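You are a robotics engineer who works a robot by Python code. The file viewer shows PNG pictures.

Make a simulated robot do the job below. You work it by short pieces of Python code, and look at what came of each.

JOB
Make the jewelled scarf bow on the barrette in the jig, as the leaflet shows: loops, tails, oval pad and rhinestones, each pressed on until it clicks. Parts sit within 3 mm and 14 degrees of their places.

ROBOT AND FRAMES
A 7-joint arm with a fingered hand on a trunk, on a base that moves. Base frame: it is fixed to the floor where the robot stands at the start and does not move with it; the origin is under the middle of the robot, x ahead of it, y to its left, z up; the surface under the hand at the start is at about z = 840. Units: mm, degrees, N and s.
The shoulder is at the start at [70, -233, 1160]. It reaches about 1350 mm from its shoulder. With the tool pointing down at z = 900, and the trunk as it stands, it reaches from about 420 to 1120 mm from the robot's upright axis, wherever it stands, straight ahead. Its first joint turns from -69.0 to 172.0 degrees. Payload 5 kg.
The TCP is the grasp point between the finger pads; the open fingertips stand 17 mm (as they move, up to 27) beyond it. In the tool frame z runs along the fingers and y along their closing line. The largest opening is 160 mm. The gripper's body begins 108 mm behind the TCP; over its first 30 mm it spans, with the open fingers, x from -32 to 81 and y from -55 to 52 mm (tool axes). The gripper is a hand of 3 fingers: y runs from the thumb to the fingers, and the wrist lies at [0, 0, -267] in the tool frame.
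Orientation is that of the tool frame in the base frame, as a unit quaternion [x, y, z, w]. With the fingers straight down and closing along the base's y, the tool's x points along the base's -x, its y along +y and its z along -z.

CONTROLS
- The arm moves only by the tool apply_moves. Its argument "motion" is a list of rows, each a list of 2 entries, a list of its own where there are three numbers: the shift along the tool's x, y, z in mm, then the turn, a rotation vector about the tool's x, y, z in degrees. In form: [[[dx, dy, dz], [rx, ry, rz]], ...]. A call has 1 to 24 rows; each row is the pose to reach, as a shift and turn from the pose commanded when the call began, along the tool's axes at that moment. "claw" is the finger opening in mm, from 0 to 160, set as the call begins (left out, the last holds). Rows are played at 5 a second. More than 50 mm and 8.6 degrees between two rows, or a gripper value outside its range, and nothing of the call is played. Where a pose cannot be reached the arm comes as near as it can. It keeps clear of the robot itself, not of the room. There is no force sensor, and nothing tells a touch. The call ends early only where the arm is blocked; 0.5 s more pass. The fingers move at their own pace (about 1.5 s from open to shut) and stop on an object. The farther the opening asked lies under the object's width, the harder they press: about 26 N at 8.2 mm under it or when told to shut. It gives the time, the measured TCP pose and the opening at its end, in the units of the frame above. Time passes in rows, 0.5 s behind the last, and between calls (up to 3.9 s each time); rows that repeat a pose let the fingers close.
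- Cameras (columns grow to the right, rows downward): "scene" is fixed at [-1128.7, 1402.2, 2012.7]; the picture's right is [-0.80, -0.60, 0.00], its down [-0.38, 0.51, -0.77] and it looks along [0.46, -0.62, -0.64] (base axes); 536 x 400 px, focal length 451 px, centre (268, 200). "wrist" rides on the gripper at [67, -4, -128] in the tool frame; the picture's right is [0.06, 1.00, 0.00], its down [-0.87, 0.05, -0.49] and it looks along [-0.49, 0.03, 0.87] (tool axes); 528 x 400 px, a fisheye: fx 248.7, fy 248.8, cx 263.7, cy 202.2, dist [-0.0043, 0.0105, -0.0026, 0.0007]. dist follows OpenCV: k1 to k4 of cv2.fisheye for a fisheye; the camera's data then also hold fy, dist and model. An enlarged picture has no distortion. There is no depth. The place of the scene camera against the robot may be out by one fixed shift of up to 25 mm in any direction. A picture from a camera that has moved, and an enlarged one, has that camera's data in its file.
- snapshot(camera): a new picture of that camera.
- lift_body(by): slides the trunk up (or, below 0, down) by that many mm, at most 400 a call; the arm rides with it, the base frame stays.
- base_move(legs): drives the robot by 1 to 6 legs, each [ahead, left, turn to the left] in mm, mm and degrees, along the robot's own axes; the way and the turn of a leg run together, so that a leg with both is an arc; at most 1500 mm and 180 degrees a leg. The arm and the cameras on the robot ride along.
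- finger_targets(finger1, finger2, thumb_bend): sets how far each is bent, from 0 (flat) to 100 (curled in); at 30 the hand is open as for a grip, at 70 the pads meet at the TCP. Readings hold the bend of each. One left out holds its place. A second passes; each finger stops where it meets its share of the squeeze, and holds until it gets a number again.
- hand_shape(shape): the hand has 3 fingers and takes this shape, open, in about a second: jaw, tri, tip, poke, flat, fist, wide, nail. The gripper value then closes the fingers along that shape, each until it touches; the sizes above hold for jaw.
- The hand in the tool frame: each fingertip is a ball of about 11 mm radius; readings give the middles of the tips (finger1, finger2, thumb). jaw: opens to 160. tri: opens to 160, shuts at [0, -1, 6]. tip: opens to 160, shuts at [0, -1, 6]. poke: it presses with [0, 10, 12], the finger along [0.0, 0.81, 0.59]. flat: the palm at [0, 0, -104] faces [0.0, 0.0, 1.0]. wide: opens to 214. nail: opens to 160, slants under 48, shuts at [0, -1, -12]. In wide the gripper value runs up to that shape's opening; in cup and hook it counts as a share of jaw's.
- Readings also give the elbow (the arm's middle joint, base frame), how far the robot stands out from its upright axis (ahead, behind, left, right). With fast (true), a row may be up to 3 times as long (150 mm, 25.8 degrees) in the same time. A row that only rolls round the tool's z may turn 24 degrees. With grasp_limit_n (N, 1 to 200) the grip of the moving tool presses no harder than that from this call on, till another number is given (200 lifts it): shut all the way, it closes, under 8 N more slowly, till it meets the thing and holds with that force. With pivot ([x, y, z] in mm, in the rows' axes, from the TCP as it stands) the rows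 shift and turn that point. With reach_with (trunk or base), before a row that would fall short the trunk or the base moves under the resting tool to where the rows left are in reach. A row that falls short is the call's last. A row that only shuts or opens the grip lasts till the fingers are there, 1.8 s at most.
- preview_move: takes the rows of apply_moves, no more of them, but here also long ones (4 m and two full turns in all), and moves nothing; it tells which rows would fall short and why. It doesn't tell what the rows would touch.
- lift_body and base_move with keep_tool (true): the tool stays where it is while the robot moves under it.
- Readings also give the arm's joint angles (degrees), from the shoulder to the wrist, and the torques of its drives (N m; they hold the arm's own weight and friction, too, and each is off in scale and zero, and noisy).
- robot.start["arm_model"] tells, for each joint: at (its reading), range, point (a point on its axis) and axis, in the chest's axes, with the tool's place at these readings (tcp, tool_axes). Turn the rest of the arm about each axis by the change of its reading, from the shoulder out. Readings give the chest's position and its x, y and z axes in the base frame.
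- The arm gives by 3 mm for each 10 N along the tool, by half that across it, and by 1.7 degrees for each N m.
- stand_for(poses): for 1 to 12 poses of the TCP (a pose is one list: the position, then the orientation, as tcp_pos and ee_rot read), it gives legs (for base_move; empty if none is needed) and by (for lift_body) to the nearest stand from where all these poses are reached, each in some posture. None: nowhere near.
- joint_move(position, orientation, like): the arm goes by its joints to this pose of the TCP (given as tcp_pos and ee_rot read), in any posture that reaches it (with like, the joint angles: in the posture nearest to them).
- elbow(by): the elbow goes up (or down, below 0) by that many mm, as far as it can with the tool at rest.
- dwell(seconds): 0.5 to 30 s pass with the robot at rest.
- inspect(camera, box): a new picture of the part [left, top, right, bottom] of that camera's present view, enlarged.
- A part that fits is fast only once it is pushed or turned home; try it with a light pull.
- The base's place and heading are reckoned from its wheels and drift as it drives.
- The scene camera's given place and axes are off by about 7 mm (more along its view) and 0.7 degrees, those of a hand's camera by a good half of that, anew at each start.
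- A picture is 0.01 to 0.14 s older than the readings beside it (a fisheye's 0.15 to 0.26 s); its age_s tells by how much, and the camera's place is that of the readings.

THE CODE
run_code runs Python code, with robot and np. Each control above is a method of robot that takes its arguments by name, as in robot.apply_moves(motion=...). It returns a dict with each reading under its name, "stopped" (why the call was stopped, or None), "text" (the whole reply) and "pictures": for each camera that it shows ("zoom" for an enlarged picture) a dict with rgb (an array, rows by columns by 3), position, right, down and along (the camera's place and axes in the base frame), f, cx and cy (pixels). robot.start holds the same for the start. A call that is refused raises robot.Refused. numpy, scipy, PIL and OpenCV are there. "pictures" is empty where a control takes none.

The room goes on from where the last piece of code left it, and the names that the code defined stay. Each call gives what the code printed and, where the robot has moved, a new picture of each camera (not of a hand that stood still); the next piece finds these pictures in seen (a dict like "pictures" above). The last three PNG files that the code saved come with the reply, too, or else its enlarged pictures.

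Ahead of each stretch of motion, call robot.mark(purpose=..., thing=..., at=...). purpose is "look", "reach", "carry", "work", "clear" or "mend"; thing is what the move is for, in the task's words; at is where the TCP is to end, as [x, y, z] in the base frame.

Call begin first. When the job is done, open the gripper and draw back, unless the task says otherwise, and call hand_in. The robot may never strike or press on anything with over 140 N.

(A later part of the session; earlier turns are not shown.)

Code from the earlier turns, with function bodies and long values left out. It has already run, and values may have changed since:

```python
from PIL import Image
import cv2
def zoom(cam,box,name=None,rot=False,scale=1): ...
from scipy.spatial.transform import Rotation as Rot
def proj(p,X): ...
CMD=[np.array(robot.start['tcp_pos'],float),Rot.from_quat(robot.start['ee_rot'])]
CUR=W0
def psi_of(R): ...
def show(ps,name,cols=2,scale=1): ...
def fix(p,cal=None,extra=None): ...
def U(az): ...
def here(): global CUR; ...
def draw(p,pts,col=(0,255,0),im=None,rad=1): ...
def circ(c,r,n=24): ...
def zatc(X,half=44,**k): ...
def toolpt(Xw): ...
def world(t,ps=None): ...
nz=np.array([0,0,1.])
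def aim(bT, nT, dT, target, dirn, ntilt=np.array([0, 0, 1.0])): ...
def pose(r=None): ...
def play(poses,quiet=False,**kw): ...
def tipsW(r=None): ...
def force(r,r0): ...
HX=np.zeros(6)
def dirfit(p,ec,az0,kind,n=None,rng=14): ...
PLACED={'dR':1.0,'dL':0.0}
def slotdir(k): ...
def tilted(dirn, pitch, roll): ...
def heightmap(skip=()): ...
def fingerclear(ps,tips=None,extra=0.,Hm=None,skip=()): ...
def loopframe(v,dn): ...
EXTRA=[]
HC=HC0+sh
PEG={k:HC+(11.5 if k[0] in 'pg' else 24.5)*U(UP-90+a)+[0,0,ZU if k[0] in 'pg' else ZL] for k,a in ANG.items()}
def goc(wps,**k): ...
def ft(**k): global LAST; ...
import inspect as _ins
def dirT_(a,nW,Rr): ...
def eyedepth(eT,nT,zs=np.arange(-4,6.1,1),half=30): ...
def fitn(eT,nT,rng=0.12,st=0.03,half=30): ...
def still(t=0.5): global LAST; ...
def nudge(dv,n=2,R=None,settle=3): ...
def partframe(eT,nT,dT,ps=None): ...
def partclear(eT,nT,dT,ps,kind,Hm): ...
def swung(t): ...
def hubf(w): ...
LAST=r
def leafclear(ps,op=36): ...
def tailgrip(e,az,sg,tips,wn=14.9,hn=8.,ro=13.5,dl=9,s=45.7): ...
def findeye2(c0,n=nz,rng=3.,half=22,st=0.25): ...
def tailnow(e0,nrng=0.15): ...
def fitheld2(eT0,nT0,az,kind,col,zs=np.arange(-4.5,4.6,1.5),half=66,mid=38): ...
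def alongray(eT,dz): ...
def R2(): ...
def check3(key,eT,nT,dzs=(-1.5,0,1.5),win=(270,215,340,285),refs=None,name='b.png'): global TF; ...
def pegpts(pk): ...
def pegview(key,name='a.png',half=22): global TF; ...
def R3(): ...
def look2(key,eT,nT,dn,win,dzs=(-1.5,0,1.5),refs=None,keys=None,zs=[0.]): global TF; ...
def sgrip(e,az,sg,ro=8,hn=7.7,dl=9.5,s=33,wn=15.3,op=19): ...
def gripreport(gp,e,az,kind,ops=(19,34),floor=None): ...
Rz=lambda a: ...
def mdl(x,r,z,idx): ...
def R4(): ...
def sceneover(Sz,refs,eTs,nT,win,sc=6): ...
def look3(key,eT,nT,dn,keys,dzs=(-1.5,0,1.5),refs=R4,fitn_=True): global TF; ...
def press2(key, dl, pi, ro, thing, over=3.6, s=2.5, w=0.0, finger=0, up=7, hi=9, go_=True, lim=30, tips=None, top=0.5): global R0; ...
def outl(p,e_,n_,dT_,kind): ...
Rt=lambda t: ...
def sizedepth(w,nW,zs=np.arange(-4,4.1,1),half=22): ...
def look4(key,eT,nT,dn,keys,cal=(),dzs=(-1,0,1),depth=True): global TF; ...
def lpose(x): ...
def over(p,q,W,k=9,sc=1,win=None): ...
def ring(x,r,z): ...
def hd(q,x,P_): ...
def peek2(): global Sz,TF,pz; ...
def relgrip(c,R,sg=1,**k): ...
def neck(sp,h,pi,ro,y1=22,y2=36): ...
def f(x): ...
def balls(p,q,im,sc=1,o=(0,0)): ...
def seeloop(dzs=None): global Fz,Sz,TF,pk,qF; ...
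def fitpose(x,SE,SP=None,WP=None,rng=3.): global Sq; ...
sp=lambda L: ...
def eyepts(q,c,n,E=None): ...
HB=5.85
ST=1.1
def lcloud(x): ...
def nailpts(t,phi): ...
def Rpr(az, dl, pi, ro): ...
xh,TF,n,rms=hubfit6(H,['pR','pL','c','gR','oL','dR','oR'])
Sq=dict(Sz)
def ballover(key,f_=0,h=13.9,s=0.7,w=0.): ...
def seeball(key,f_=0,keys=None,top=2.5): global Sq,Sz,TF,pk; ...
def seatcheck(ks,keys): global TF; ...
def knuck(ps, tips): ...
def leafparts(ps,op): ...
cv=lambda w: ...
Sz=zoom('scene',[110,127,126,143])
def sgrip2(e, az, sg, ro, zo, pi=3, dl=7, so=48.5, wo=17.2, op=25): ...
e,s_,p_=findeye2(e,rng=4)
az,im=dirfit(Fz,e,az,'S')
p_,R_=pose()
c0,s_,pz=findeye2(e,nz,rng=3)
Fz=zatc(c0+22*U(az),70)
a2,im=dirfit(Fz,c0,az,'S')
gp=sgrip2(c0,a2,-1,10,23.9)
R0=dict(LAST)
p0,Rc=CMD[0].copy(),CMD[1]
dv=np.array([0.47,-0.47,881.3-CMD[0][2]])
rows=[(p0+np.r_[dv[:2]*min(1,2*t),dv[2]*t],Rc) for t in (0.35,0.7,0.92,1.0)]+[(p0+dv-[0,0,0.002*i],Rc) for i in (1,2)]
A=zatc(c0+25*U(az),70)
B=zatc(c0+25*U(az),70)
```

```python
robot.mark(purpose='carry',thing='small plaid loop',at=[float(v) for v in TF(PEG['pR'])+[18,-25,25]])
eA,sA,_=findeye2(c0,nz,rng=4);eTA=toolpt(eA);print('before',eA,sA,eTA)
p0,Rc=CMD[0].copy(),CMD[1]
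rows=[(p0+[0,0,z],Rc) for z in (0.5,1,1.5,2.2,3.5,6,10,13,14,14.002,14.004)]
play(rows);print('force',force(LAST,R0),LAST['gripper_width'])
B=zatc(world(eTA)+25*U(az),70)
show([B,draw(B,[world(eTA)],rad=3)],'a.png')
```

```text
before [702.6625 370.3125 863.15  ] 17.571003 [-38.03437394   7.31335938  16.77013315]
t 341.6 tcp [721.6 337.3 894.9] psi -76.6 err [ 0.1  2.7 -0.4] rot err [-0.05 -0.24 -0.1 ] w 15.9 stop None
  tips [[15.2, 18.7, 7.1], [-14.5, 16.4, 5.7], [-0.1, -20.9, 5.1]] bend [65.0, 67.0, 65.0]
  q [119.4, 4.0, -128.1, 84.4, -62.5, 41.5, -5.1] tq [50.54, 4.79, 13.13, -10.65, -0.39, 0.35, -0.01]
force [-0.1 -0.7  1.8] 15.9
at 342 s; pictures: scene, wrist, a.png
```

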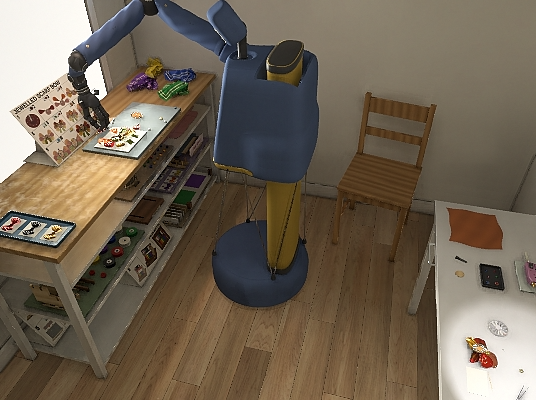

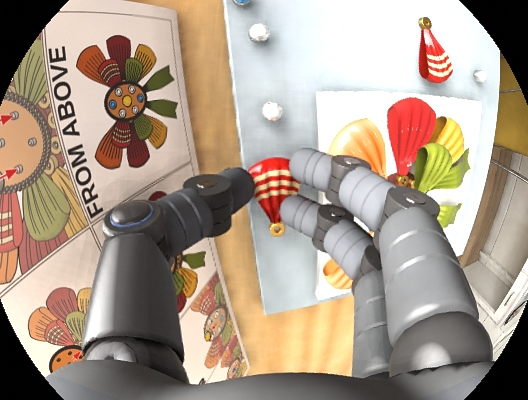

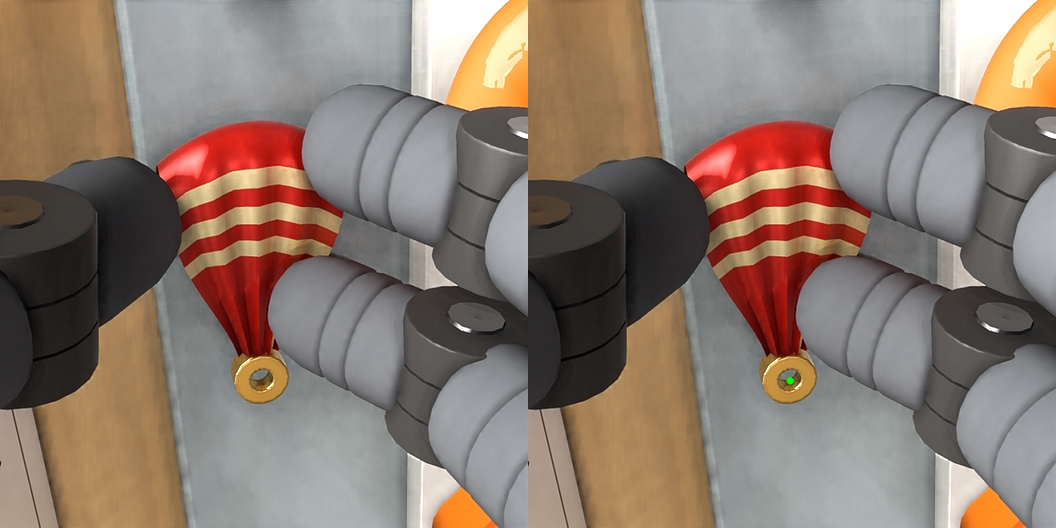

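```python
Rr=pose()[1]
nT0=Rr.inv().apply(nz)
c1,s1,_=findeye2(world(eTA),nz,rng=2.5);eT=toolpt(c1)
eT,nT,sc,iv=fitn(eT,nT0,rng=0.21,st=0.035,half=22)
eT,iv=eyedepth(eT,nT,np.arange(-4.5,4.6,1.5),half=22)
eT,nT,sc,iv=fitn(eT,nT,rng=0.06,st=0.02,half=22)
w,_=sizedepth(world(eT),Rr.apply(nT));print('eT',eT,'by size',toolpt(w),'nT',nT,'nW',loopframe(Rr.apply(nT),az),sc)
Fz=zatc(world(eT)+24*U(az),66)
a3,im=dirfit(Fz,world(eT),az,'S',Rr.apply(nT));print(a3)
dT=dirT_(a3,Rr.apply(nT),Rr)
show([iv,outl(Fz,eT,nT,dT,'S')],'a.png')
b0,Rl=partframe(eT,nT,dT);print([np.round(Rl.inv().apply(t-b0),1).tolist() for t in tipsW()])
```

```text
[(np.float64(13.3), np.float64(18.3)), (np.float64(14.5), np.float64(18.52)), (np.float64(15.7), np.float64(18.66)), (np.float64(16.9), np.float64(18.6)), (np.float64(18.1), np.float64(18.43)), (np.float64(19.3), np.float64(18.11)), (np.float64(20.5), np.float64(17.89))]
eT [-37.22914932   7.20105688  15.66642329] by size [-37.43667188   7.2303089   15.95716098] nT [ 0.13526159  0.13063756 -0.98215993] nW [0.07 0.03 1.  ] 18.619217
-72.125
[[49.7, -14.1, 23.0], [20.4, -9.4, 20.1], [38.0, 26.5, 17.7]]
at 342 s; pictures: a.png
```

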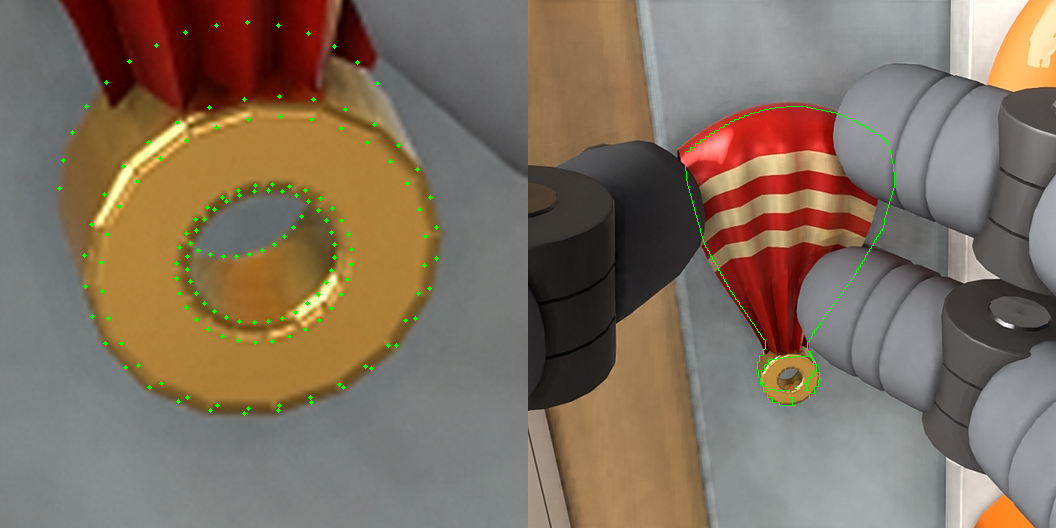

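```python
dT=dirT_(-70.3,Rr.apply(nT),Rr);eT=alongray(eT,0.15)
im=outl(Fz,eT,nT,dT,'S');show([im],'a.png',cols=1)
print(HX,TF(PEG['pR']),slotdir('pR'),[x.shape for x in EXTRA])
Hm=heightmap();key='pR'
for yo in (0,3,-3):
  dn=slotdir(key)+yo
  for pi,ro in ((0,0),(3,0),(5,0),(7,0),(3,-3),(3,3)):
    tp=aim(eT-HB*nT,nT,dT,TF(PEG[key])-[0,0,3.5],dn,tilted(dn,pi,ro))
    print(yo,pi,ro,np.round(tp[0],1),round(psi_of(tp[1]),1),fingerclear(tp,Hm=Hm),fingerclear(tp,Hm=Hm,extra=4),partclear(eT,nT,dT,tp,'S',Hm))
print(Hm.max())
```

```text
[-1.33226206 -1.75450569  1.55930145  0.063061    0.36220362 -0.18936682] [609.50673566 328.01022991 889.3914664 ] -48.38936682447031 []
0 0 0 [637.3 304.9 911.4] -54.6 [9.4 2.2 7.9] [ 8.1 -1.2  7.2] 6.2
0 3 0 [636.4 305.9 913.2] -54.6 [10.9  2.7 10.5] [7.1 0.4 9.8] 8.4
0 5 0 [635.8 306.6 914.4] -54.7 [10.7  3.5 12.1] [ 8.6  1.3 11.5] 9.9
0 7 0 [635.1 307.4 915.6] -54.7 [12.1  4.3 13.7] [ 8.5  2.2 13.1] 11.4
0 3 -3 [637.5 306.8 912.9] -54.0 [11.8  4.4  8.8] [10.5  1.3  8. ] 7.7
0 3 3 [635.3 304.9 913.5] -55.2 [ 9.3  1.1 12.1] [ 6.5 -0.7 11.8] 8.4
3 0 0 [638.5 306.3 911.4] -51.6 [14.4  2.7  8.2] [13.1 -0.3  7.7] 6.0
3 3 0 [637.5 307.3 913.2] -51.6 [15.2  3.6 10.7] [12.4  0.7 10.3] 8.4
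3 5 0 [636.8 308.  914.4] -51.7 [15.2  4.1 12.4] [10.7  1.3 11.9] 9.8
3 7 0 [636.1 308.7 915.6] -51.7 [16.5  5.  14.1] [12.   2.2 13.9] 11.4
3 3 -3 [638.5 308.3 912.9] -51.0 [17.5  4.9  9. ] [13.6  2.   8.4] 7.7
3 3 3 [636.5 306.3 913.5] -52.2 [13.2  2.3 12.4] [ 9.9 -0.7 12.2] 8.4
-3 0 0 [636.1 303.4 911.4] -57.6 [6.6 0.6 7.6] [ 3.5 -1.4  7. ] 6.4
-3 3 0 [635.2 304.5 913.2] -57.6 [ 7.2  2.  10.2] [5.  0.1 9.4] 8.6
-3 5 0 [634.6 305.3 914.4] -57.7 [ 8.7  2.5 11.8] [ 5.3  1.4 11. ] 3.5
-3 7 0 [634.  306.1 915.6] -57.7 [ 8.4  2.9 13.5] [ 6.4  2.3 12.4] 0.2
-3 3 -3 [636.3 305.4 912.9] -57.0 [9.6 3.2 8.5] [5.8 1.3 7.5] 7.8
-3 3 3 [634.1 303.6 913.5] -58.2 [ 5.  -0.1 12. ] [ 2.6 -0.9 11.3] -2.7
899.5456995116289
at 342 s; pictures: a.png
```

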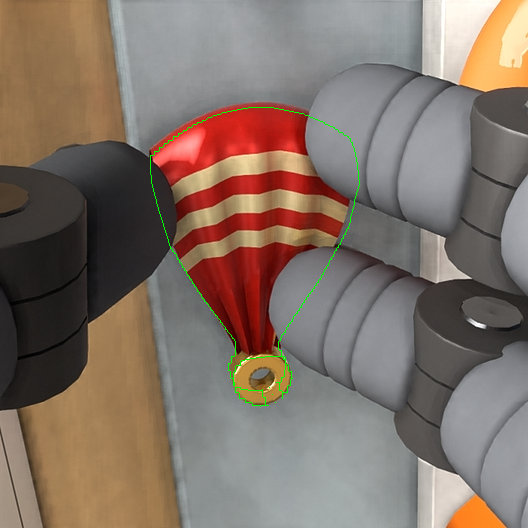

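```python
key='pR';dn=slotdir(key)+2;nt=tilted(dn,3,-1)
hp=aim(eT-HB*nT,nT,dT,TF(PEG[key])+[0,0,9],dn,nt);print(hp[0],psi_of(hp[1]))
p_,R_=pose();mid=(np.array([p_[0]-8,p_[1]-3,hp[0][2]+6]),R_)
robot.mark(purpose='carry',thing='small plaid loop',at=[float(v) for v in hp[0]-[0,0,12]])
goc([mid,(hp[0]+[0,0,5],hp[1]),hp],v=18,w=4,blend=18);still()
KB=['pL','c','gR','oL','dR','oR','gL']
eT2,nT2=look4(key,eT,nT,dn,['pR','pL','c','gL','gR'])
show([zatc(HC+[0,0,885],70)],'b.png',cols=1)
```

```text
[637.5140019  307.16710144 925.62259191] -52.41762149981886
t 344.0 tcp [637.6 306.6 925.2] psi -52.9 err [-0.3  2.3 -0.6] rot err [-0.    0.08  0.09] w 15.9 stop None
  tips [[15.2, 18.7, 7.1], [-14.5, 16.4, 5.7], [-0.1, -20.9, 5.1]] bend [65.0, 67.0, 65.0]
  q [127.9, 0.3, -127.9, 98.3, -63.1, 38.0, -16.2] tq [46.3, 7.26, 11.47, -9.94, -0.92, 0.39, 0.26]
hub [-1.91 -1.3  -1.66  0.14  0.1  -0.13] 0.6
eT [-37.3    7.17  15.82] [ 0.135  0.131 -0.982] 17.8 by size [-37.4    7.18  15.91]
-1 [ 2.42 -0.26 14.36]
0 [ 1.87 -0.44 13.26]
1 [ 1.32 -0.62 12.17]
at 345 s; pictures: scene, wrist, a.png, b.png
```

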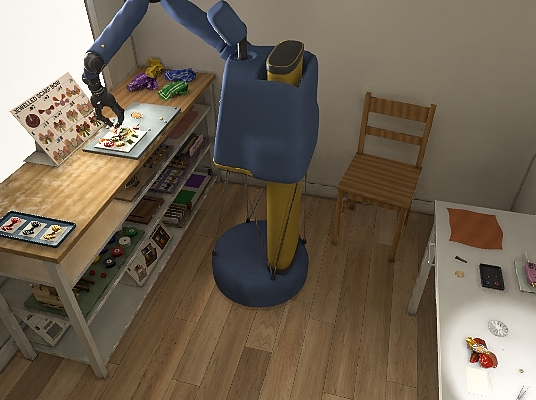

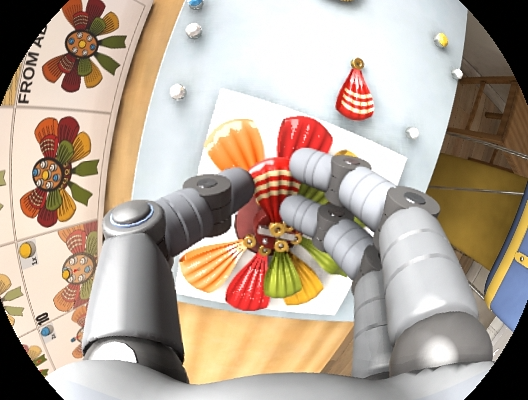

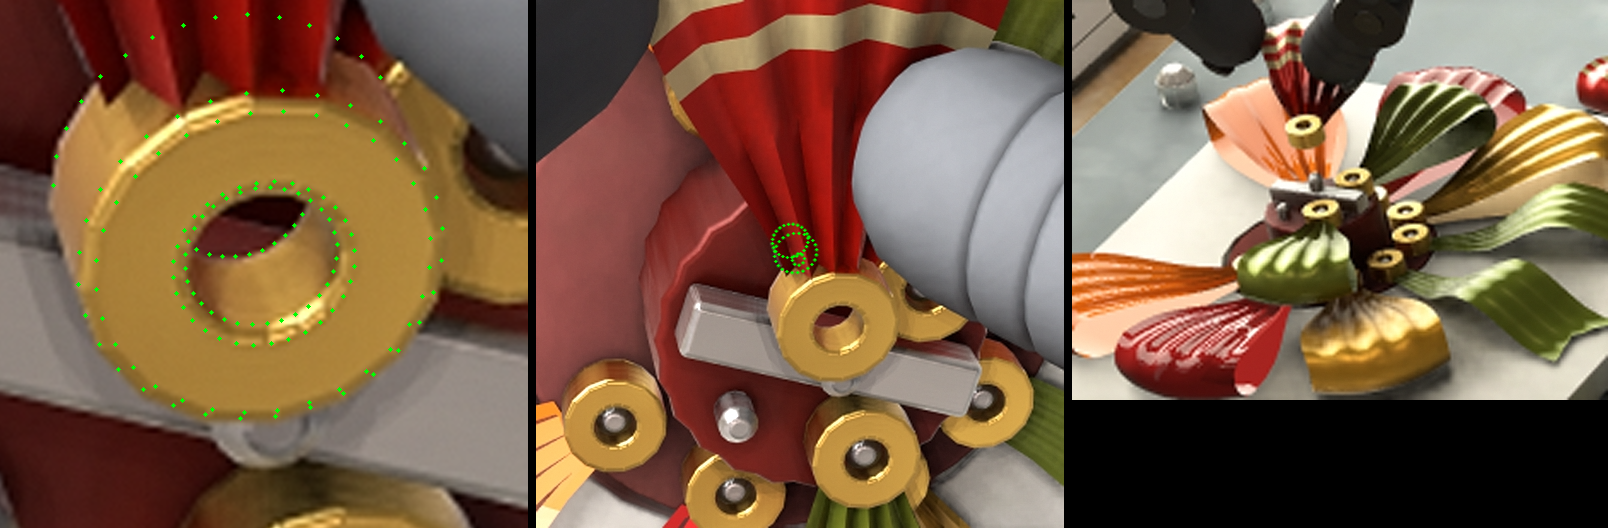

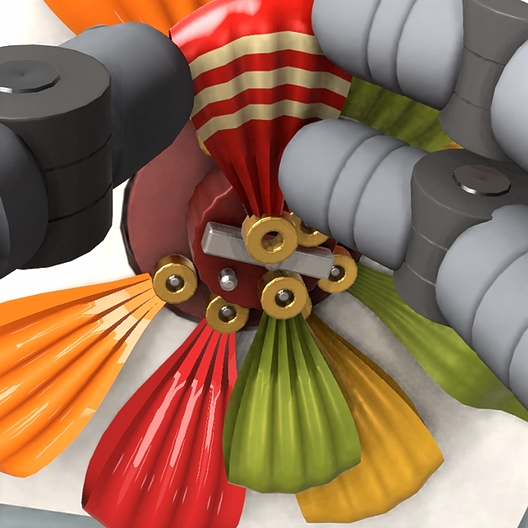

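```python
KB=['pL','gL','oL','dL','tL']
eT2,nT2=look4(key,eT,nT,dn,KB,cal=('gL','oL'))
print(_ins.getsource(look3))
print(R4.keys() if isinstance(R4,dict) else R4)
```

```text
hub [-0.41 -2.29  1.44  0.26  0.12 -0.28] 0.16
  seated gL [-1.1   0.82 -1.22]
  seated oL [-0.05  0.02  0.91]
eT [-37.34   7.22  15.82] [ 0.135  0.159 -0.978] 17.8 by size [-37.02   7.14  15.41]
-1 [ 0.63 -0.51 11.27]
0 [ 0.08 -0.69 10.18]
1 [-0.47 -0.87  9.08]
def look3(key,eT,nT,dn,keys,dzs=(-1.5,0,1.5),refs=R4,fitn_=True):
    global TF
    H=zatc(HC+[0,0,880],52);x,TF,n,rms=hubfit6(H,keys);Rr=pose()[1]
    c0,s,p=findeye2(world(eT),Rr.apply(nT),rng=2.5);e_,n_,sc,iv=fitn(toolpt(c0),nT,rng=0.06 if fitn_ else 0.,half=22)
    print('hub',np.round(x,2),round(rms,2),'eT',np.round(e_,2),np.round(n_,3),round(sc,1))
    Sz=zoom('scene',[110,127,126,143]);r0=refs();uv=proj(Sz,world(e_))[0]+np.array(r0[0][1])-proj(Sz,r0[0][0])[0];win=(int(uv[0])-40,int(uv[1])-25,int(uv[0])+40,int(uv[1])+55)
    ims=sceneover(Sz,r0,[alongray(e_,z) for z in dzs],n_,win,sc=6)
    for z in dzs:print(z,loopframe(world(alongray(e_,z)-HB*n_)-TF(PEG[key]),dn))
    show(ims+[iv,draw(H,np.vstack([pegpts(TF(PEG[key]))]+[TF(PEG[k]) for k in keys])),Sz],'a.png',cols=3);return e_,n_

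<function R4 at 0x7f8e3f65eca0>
at 345 s; pictures: a.png
```

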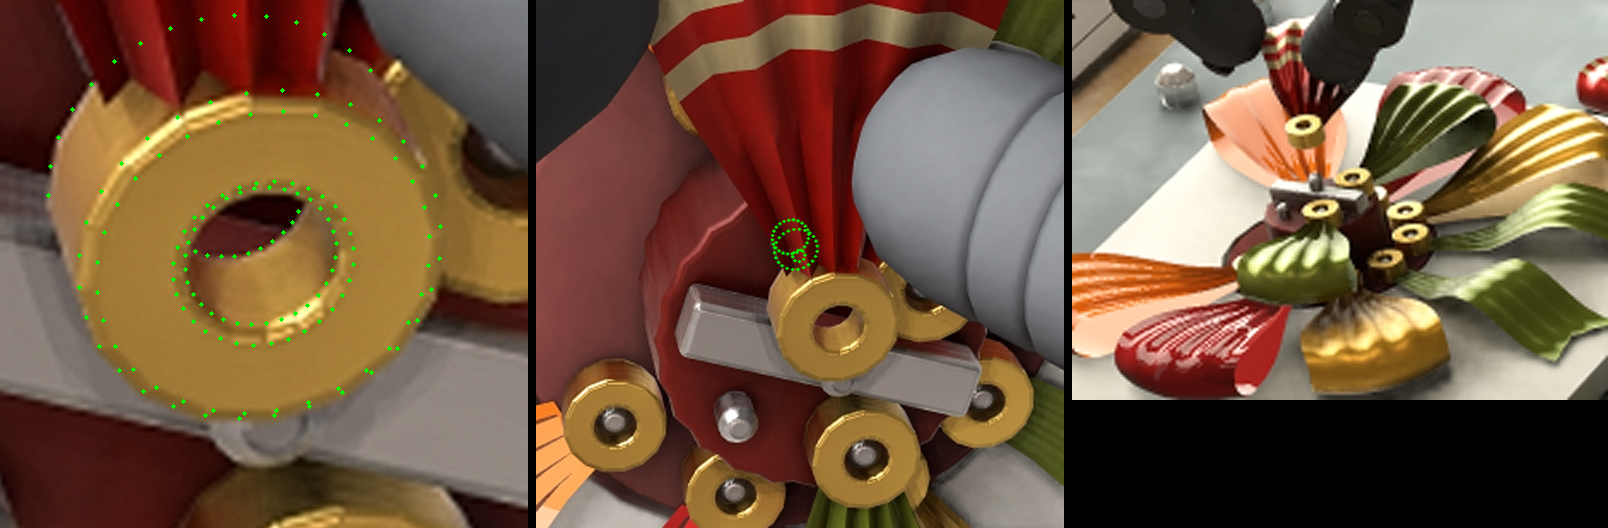

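```python
def scenecheck(eT,nT,dzs=(-1.5,0,1.5),refs=(('gR',(280.8,176.7)),)):
    global Sz,Sq
    Sz=zoom('scene',[110,127,126,143]);Rr=pose()[1]
    off=np.mean([np.array(uv)-proj(Sz,TF(PEG[k])+[0,0,ST])[0] for k,uv in refs],0);Sq=dict(Sz);Sq['cx']=Sz['cx']+off[0];Sq['cy']=Sz['cy']+off[1]
    u,v=proj(Sq,world(eT))[0];x0,y0=int(u)-35,int(v)-25;ims=[]
    for z in dzs:
        im=cv2.resize(Sz['rgb'][y0:y0+90,x0:x0+88],None,fx=6,fy=6,interpolation=cv2.INTER_CUBIC);im=(255*(im/255.)**0.8).astype(np.uint8)
        w=world(alongray(eT,z));Q=Rot.align_vectors([Rr.apply(nT)],[nz])[0]
        pts=np.vstack([w+Q.apply(circ([0,0,0],5.4,32)),w+Q.apply(circ([0,0,0],2.3,16)),w+Q.apply(circ([0,0,-HB],5.4,32))])
        for a,b in (proj(Sq,pts)-[x0,y0]+0.5)*6:cv2.circle(im,(int(a),int(b)),1,(0,255,0),-1)
        for k in ('pR','pL','c','gL','gR'):
            a,b=(proj(Sq,TF(PEG[k])+[0,0,ST if k in PLACED else 0])[0]-[x0,y0]+0.5)*6;cv2.circle(im,(int(a),int(b)),2,(0,255,255),-1)
        ims.append(im)
    show(ims,'b.png',cols=3)
scenecheck(eT2,nT2)
```

```text
at 345 s; pictures: b.png
```

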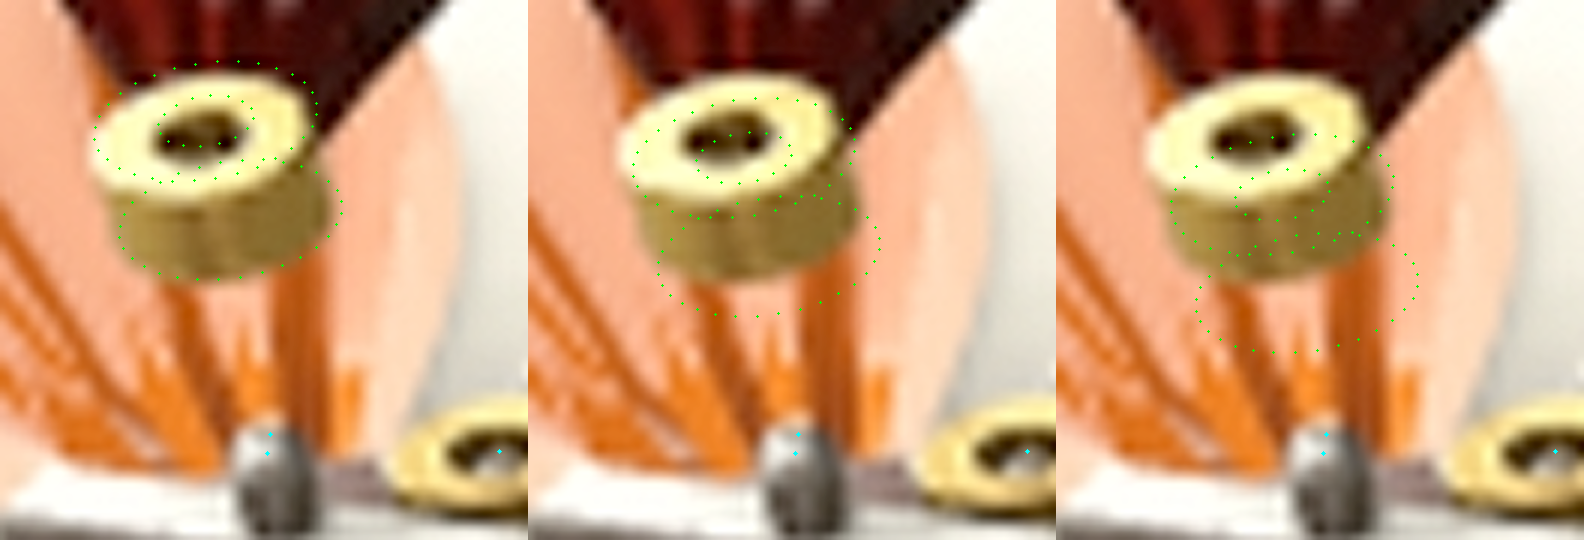

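```python
nudge(-0.68*U(dn)+0.5*U(dn+90)+[0,0,-9.2],n=3,settle=3)
eT2,nT2=look4(key,eT,nT,dn,KB)
scenecheck(eT2,nT2,dzs=(-2,-1,0))
```

```text
t 345.8 tcp [637.6 307.5 916.4] psi -52.9 err [-0.2  2.4 -0.2] rot err [-0.    0.08  0.09] w 15.9 stop None
  tips [[15.2, 18.7, 7.1], [-14.5, 16.4, 5.7], [-0.1, -20.9, 5.1]] bend [65.0, 67.0, 65.0]
  q [127.1, 0.1, -128.0, 98.2, -62.9, 37.2, -15.9] tq [46.18, 7.74, 11.23, -8.74, -0.88, -0.01, 0.1]
hub [-1.54 -2.54  1.01  0.2   0.23 -0.43] 0.23
eT [-37.3    7.17  15.82] [ 0.135  0.159 -0.978] 17.9 by size [-36.95   7.13  15.31]
-1 [-0.1   0.21  1.61]
0 [-0.65  0.03  0.51]
1 [-1.2  -0.15 -0.58]
at 346 s; pictures: scene, wrist, a.png, b.png
```

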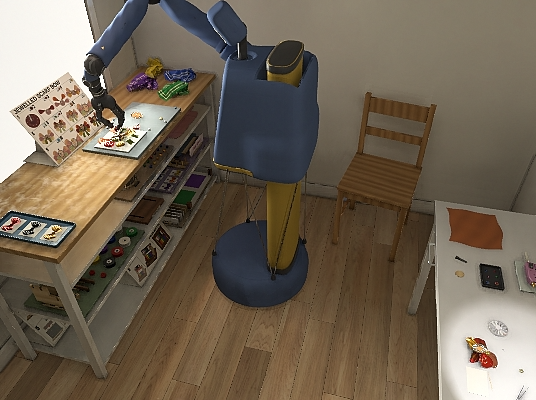

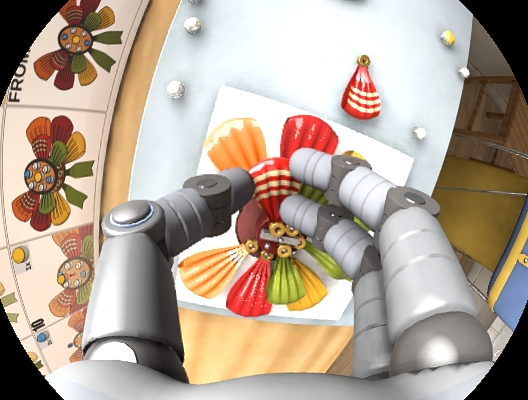

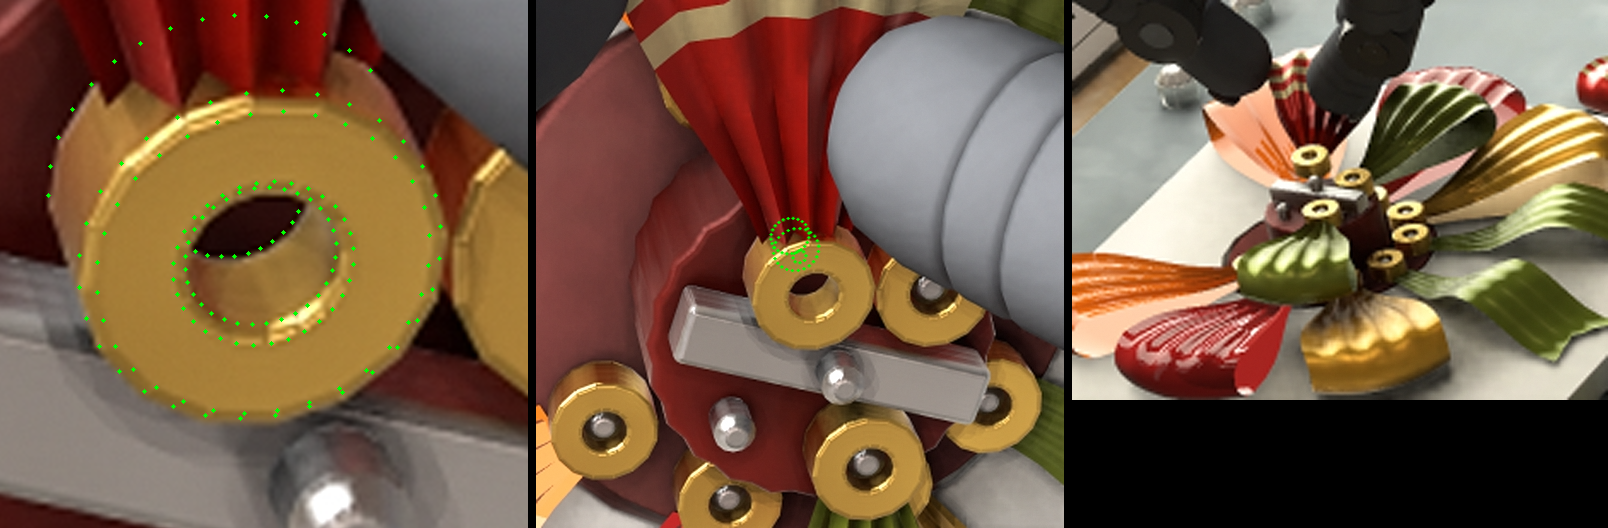

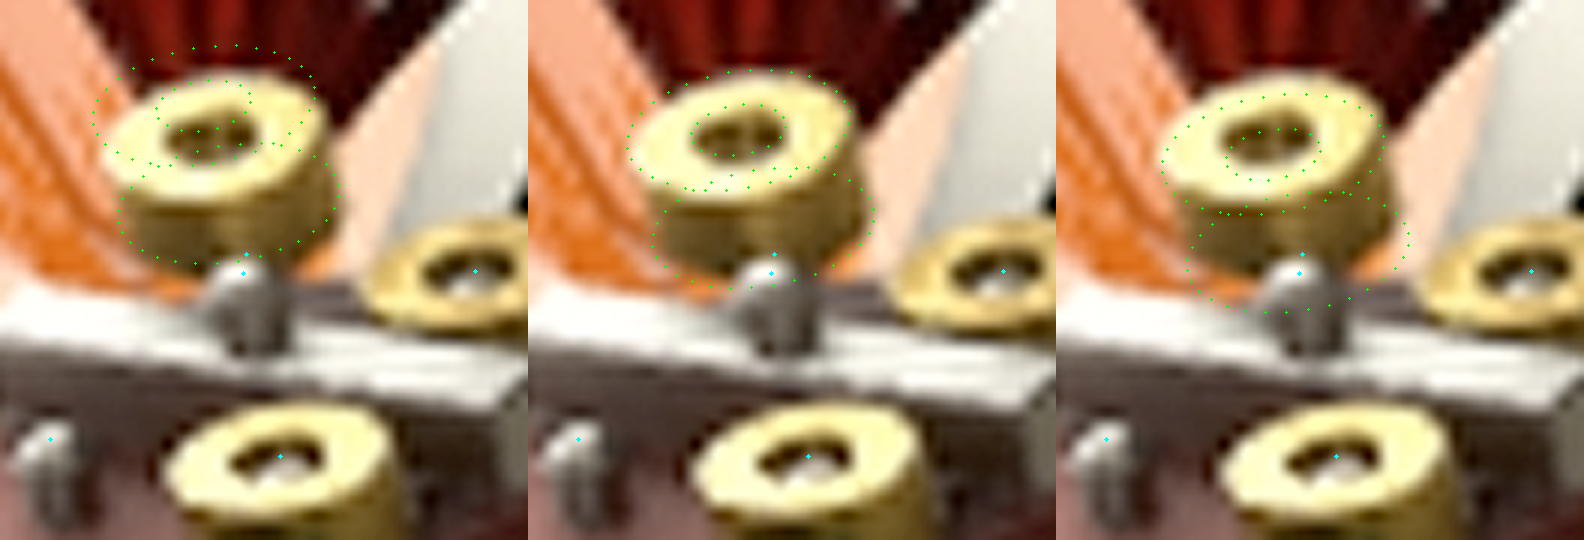

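```python
R0=dict(LAST);p0,Rc=CMD[0].copy(),CMD[1];dv=0.15*U(dn)-0.19*U(dn+90)
rows=[(p0+dv-[0,0,z],Rc) for z in (0.8,2.0,3.5,5.0,5.002,5.004,5.006)]
play(rows);print('force',force(LAST,R0))
KB=['pL','gL','oL','dL','tL','c']
eT3,nT3=look4(key,eT,nT,dn,KB)
scenecheck(eT3,nT3,dzs=(-2,-1,0))
```

```text
t 347.3 tcp [637.7 307.8 910.5] psi -52.9 err [-0.1  3.  -1.1] rot err [-0.    0.08  0.09] w 15.9 stop None
  tips [[15.2, 18.7, 7.1], [-14.5, 16.4, 5.7], [0.3, -21.4, 4.8]] bend [66.0, 67.0, 65.0]
  q [126.7, 0.1, -128.1, 98.1, -62.7, 36.9, -15.8] tq [46.26, 6.95, 10.87, -11.06, -0.59, 0.19, 0.18]
force [-0.2 -1.1 -0.7]
hub [-1.17 -0.74  1.28  0.09  0.19 -0.17] 0.24
eT [-38.31   7.36  15.62] [ 0.192  0.129 -0.973] 18.0 by size [-37.67   7.28  14.82]
-1 [-1.01  0.1  -3.95]
0 [-1.57 -0.07 -5.05]
1 [-2.12 -0.25 -6.15]
at 347 s; pictures: scene, wrist, a.png, b.png
```

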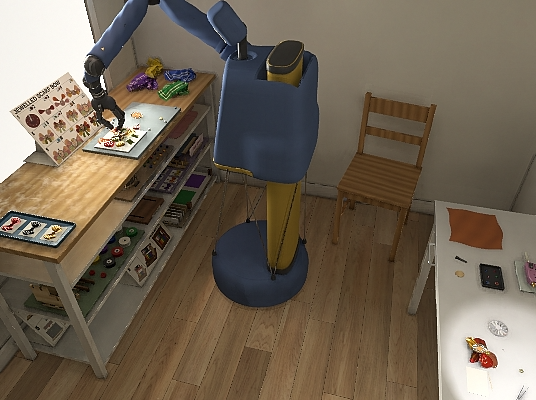

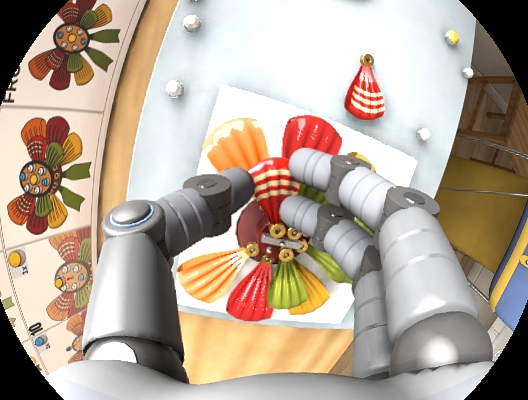

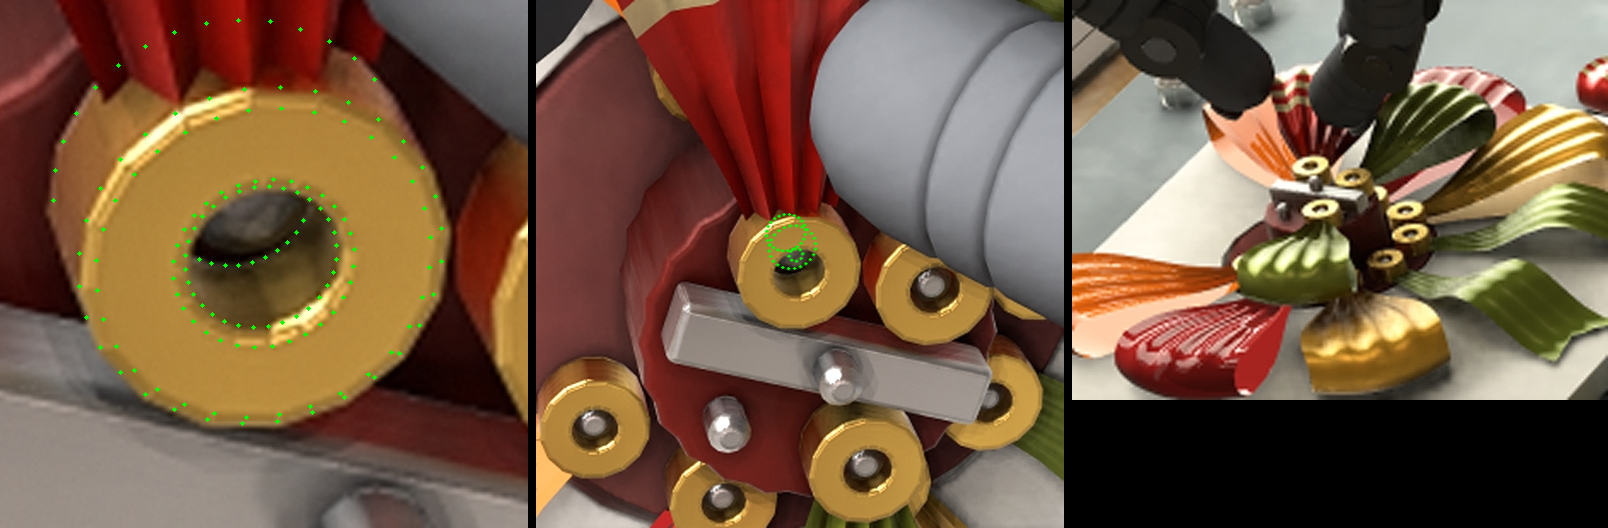

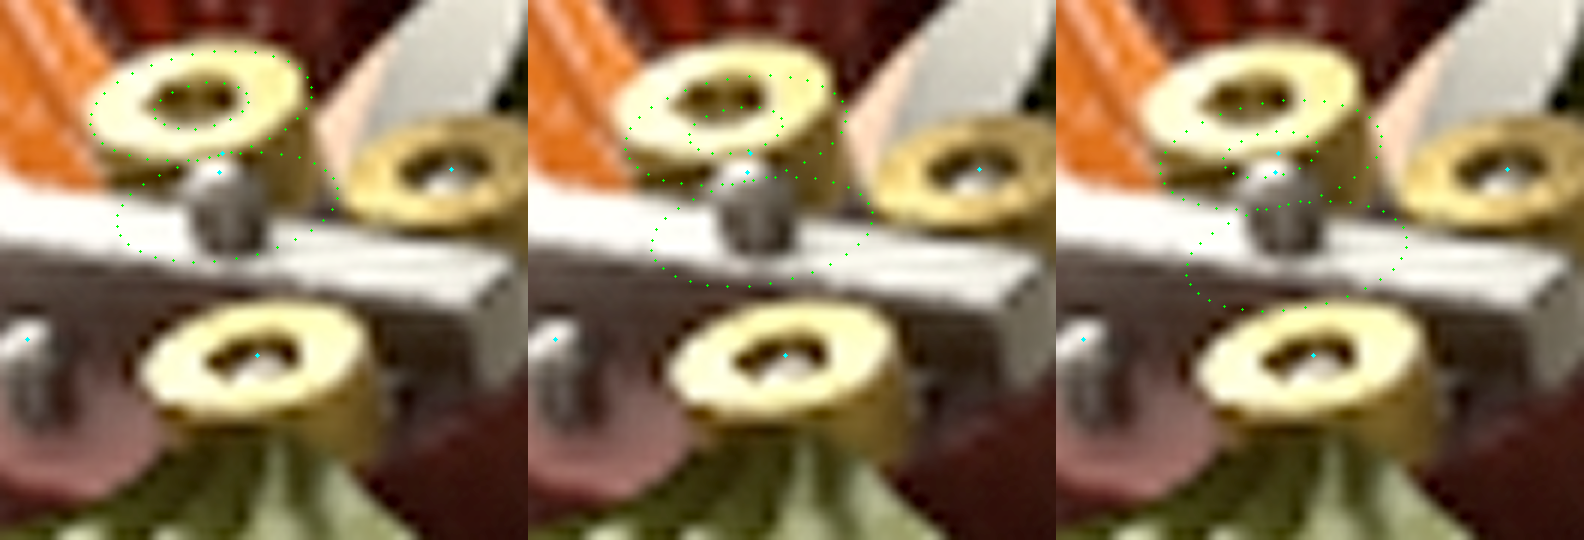

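```python
R0=dict(LAST);print(loopframe(pose()[1].apply(nT3),dn))
p0,Rc=CMD[0].copy(),CMD[1];dv=0.3*U(dn)-0.3*U(dn+90)
rows=[(p0+dv-[0,0,z],Rc) for z in (0.3,1.0,1.002,1.004,1.006)]
play(rows);print('force',force(LAST,R0))
eT3,nT3=look4(key,eT3,nT3,dn,KB,dzs=(-3,-2,-1));print(loopframe(pose()[1].apply(nT3),dn))
scenecheck(eT3,nT3,dzs=(-3,-2,-1))
```

```text
[0.   0.01 1.  ]
t 348.4 tcp [637.5 306.4 910. ] psi -52.9 err [-0.3  2.  -0.6] rot err [ 0.05 -0.07  0.09] w 15.9 stop None
  tips [[15.2, 18.7, 7.1], [-14.5, 16.4, 5.7], [0.3, -21.4, 4.8]] bend [66.0, 67.0, 65.0]
  q [126.6, 0.2, -128.1, 98.3, -62.7, 36.7, -15.7] tq [46.56, 7.86, 11.67, -9.35, -0.91, 0.07, 0.05]
force [ 0.2  0.9 -0.3]
hub [-1.45 -2.46  1.96  0.18  0.25 -0.23] 0.29
eT [-38.46   7.16  15.56] [ 0.192  0.158 -0.969] 17.7 by size [-36.11   6.86  12.34]
-3 [-0.08  0.16 -3.1 ]
-2 [-0.64 -0.02 -4.2 ]
-1 [-1.2 -0.2 -5.3]
[ 0.   -0.02  1.  ]
at 348 s; pictures: scene, wrist, a.png, b.png
```

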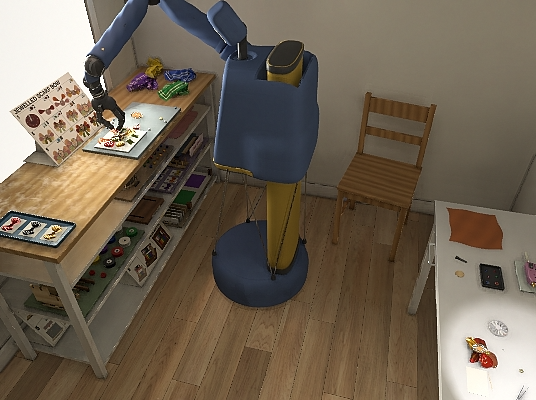

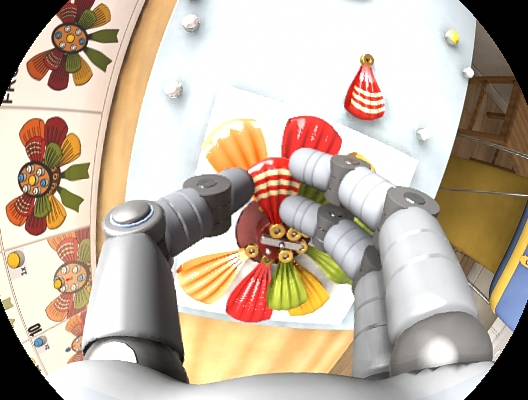

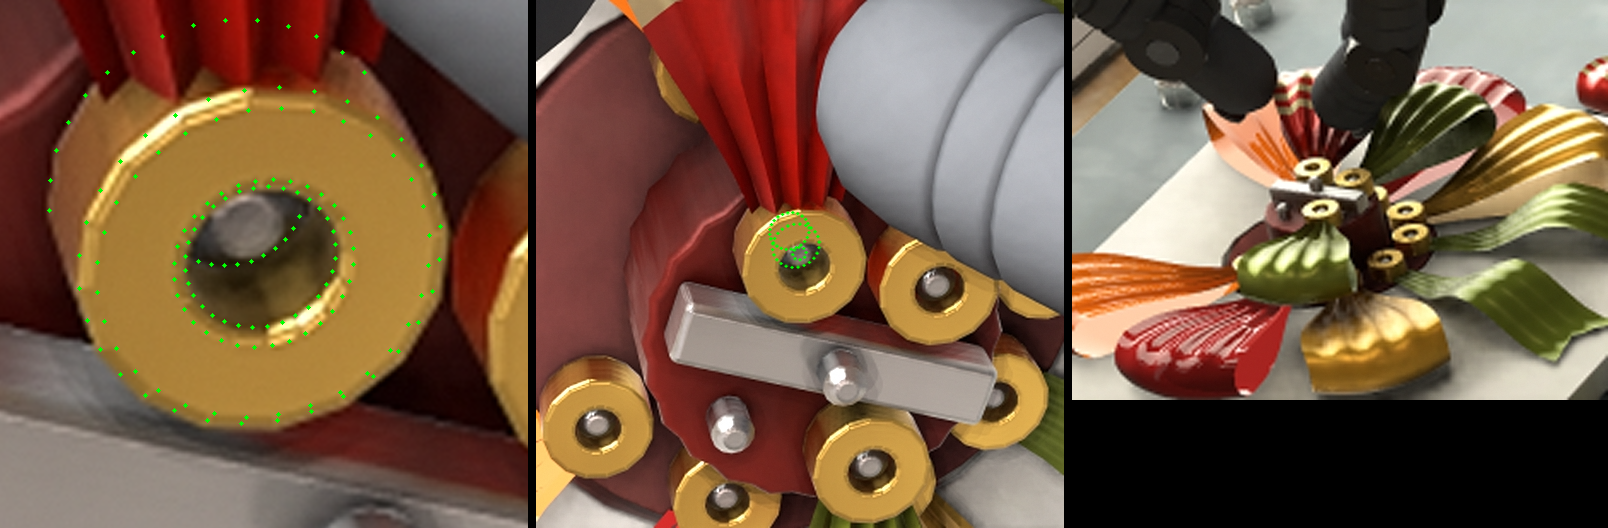

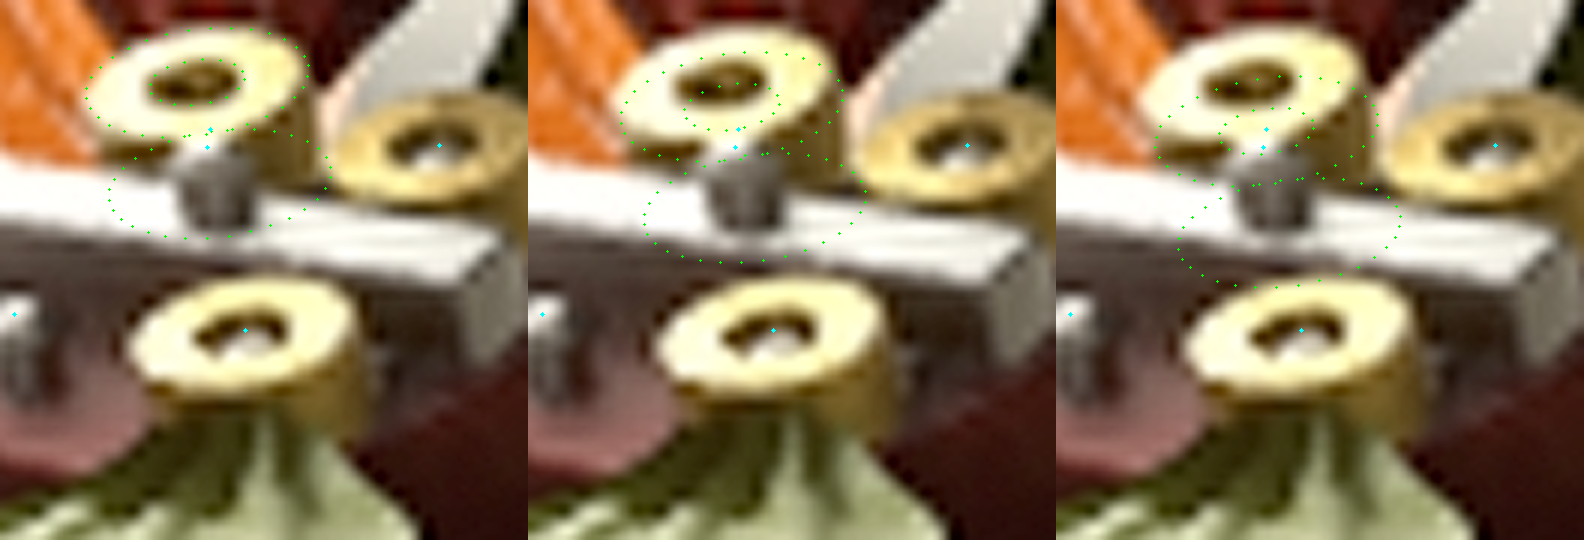

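```python
robot.mark(purpose='clear',thing='small plaid loop',at=[float(v) for v in pose()[0]+[0,0,10]])
ft(thumb_bend=62.3)
seatcheck(['pR','gR','gL'],KB)
B=zatc(TF(PEG['pR'])+24*U(dn),66);show([B,balls(B,fix(B),B['rgb'].copy())],'b.png')
```

```text
t 349.6 tcp [637.6 306.4 909.8] psi -52.9 err [-0.2  2.  -0.8] rot err [-0.    0.08  0.09] w 34.2 stop None
  tips [[15.2, 18.7, 7.1], [-15.4, 17.5, 5.8], [0.3, -27.8, 5.2]] bend [66.0, 67.0, 62.0]
  q [126.6, 0.2, -128.1, 98.3, -62.7, 36.7, -15.7] tq [47.52, 6.59, 10.79, -10.5, -0.74, 0.04, -0.04]
hub [-1.22 -2.38  2.1   0.24  0.29 -0.16] 0.26
pR top over the peg tip [0.11 0.2  1.85] [ 0.03 -0.05  1.  ] view 28 17.9
gR top over the peg tip [0.05 0.13 1.19] [ 0.06 -0.03  1.  ] view 31 16.8
gL top over the peg tip [0.06 0.11 0.78] [-0.02 -0.02  1.  ] view 34 17.1
at 350 s; pictures: scene, wrist, a.png, b.png
```

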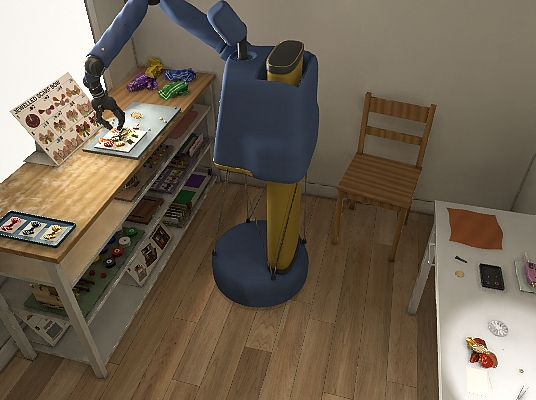

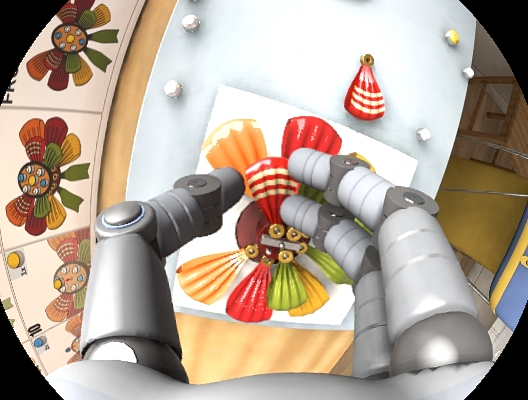

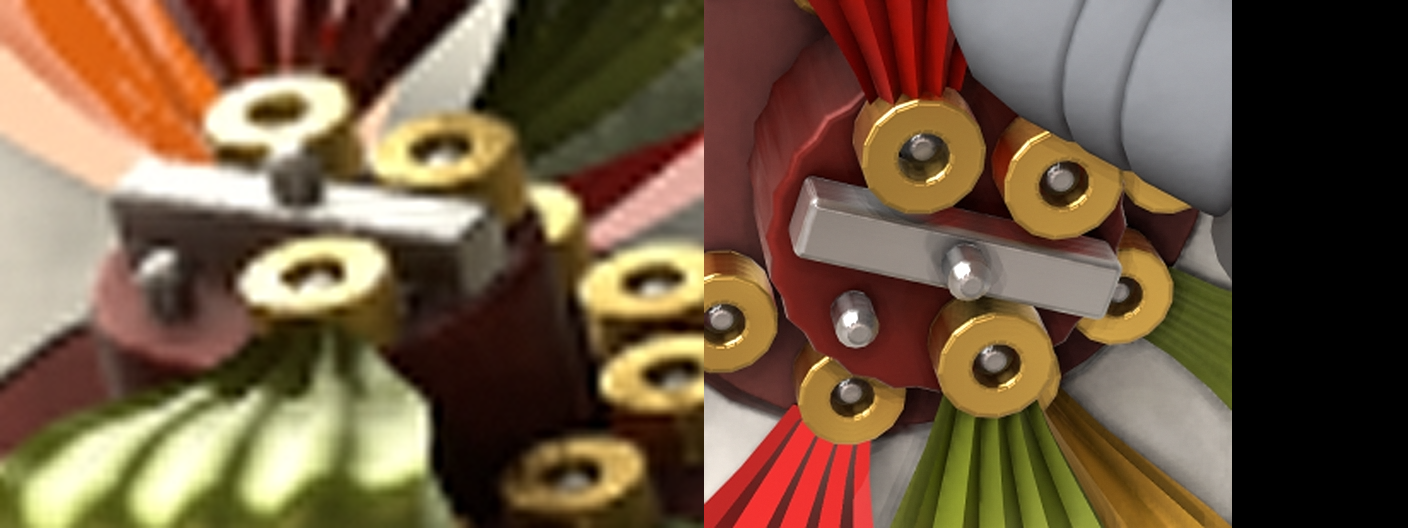

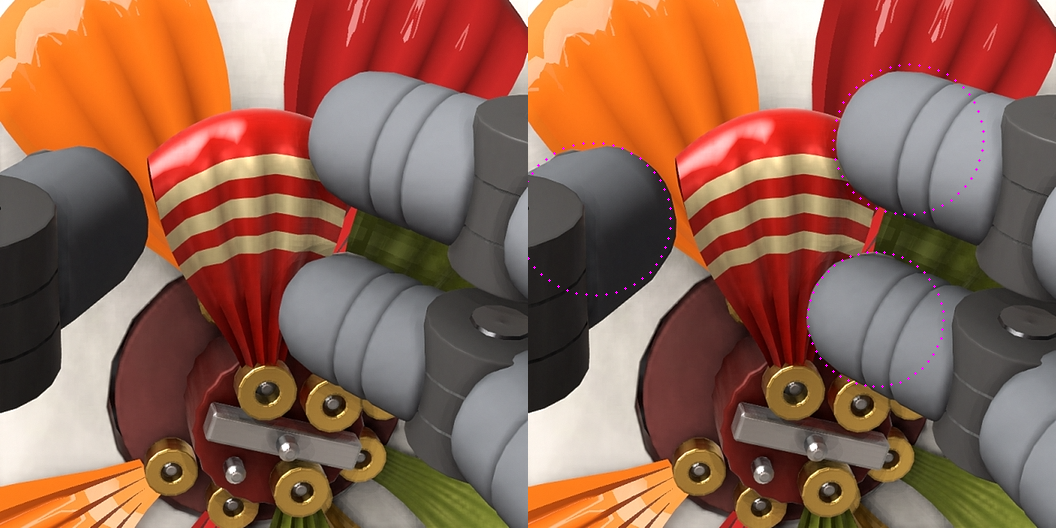

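```python
Rr=pose()[1];pk=TF(PEG['pR'])
a4,im=dirfit(B,pk+[0,0,2.2],dn,'S',tilted(dn,-3,0));print(a4,slotdir('pR'))
show([im],'b.png',cols=1)
PLACED['pR']=3.;Hm=heightmap();t57=[[15,39.6,6],[-15,39.6,6],[0,-40.5,5]]
for dl,pi,ro in ((-187,-22,11),(-187,-18,11),(-180,-20,11),(-170,-20,11),(-195,-20,11)):
    R=Rpr(dn,dl,pi,ro);ps=(pk+0.7*U(dn)+[0,0,13.9-5.3]-R.apply(t57[1]),R)
    print(dl,pi,ro,np.round(ps[0],1),round(psi_of(R),1),fingerclear(ps,t57,Hm=Hm),leafclear(ps,57),[hubf(ps[0]+R.apply(t)).tolist() for t in t57])
```

```text
-44.51436682447031 -48.35817114817895
-187 -22 11 [650.4 340.5 902.5] -51.3 [-0.6 -5.2  7.6] 64.3 [[38.6, 12.9, 909.6], [11.9, 4.8, 898.5], [7.3, 85.8, 890.8]]
-187 -18 11 [650.7 340.1 901.5] -51.7 [-2.4 -6.3  6.4] 63.4 [[39.3, 13.0, 907.6], [11.9, 4.8, 898.5], [7.3, 85.7, 889.5]]
-180 -20 11 [648.6 345.1 902. ] -44.5 [-2.  -6.4  7. ] 68.1 [[37.7, 16.2, 908.6], [11.9, 4.8, 898.5], [-2.5, 84.6, 890.1]]
-170 -20 11 [644.9 351.5 902. ] -34.5 [-1.8 -6.4  7. ] 76.6 [[35.4, 20.5, 908.6], [11.9, 4.8, 898.5], [-16.1, 80.9, 890.1]]
-195 -20 11 [652.  334.5 902. ] -59.5 [-1.  -6.4  7. ] 60.9 [[39.8, 9.1, 908.6], [11.9, 4.8, 898.5], [18.6, 85.6, 890.1]]
at 350 s; pictures: b.png
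```

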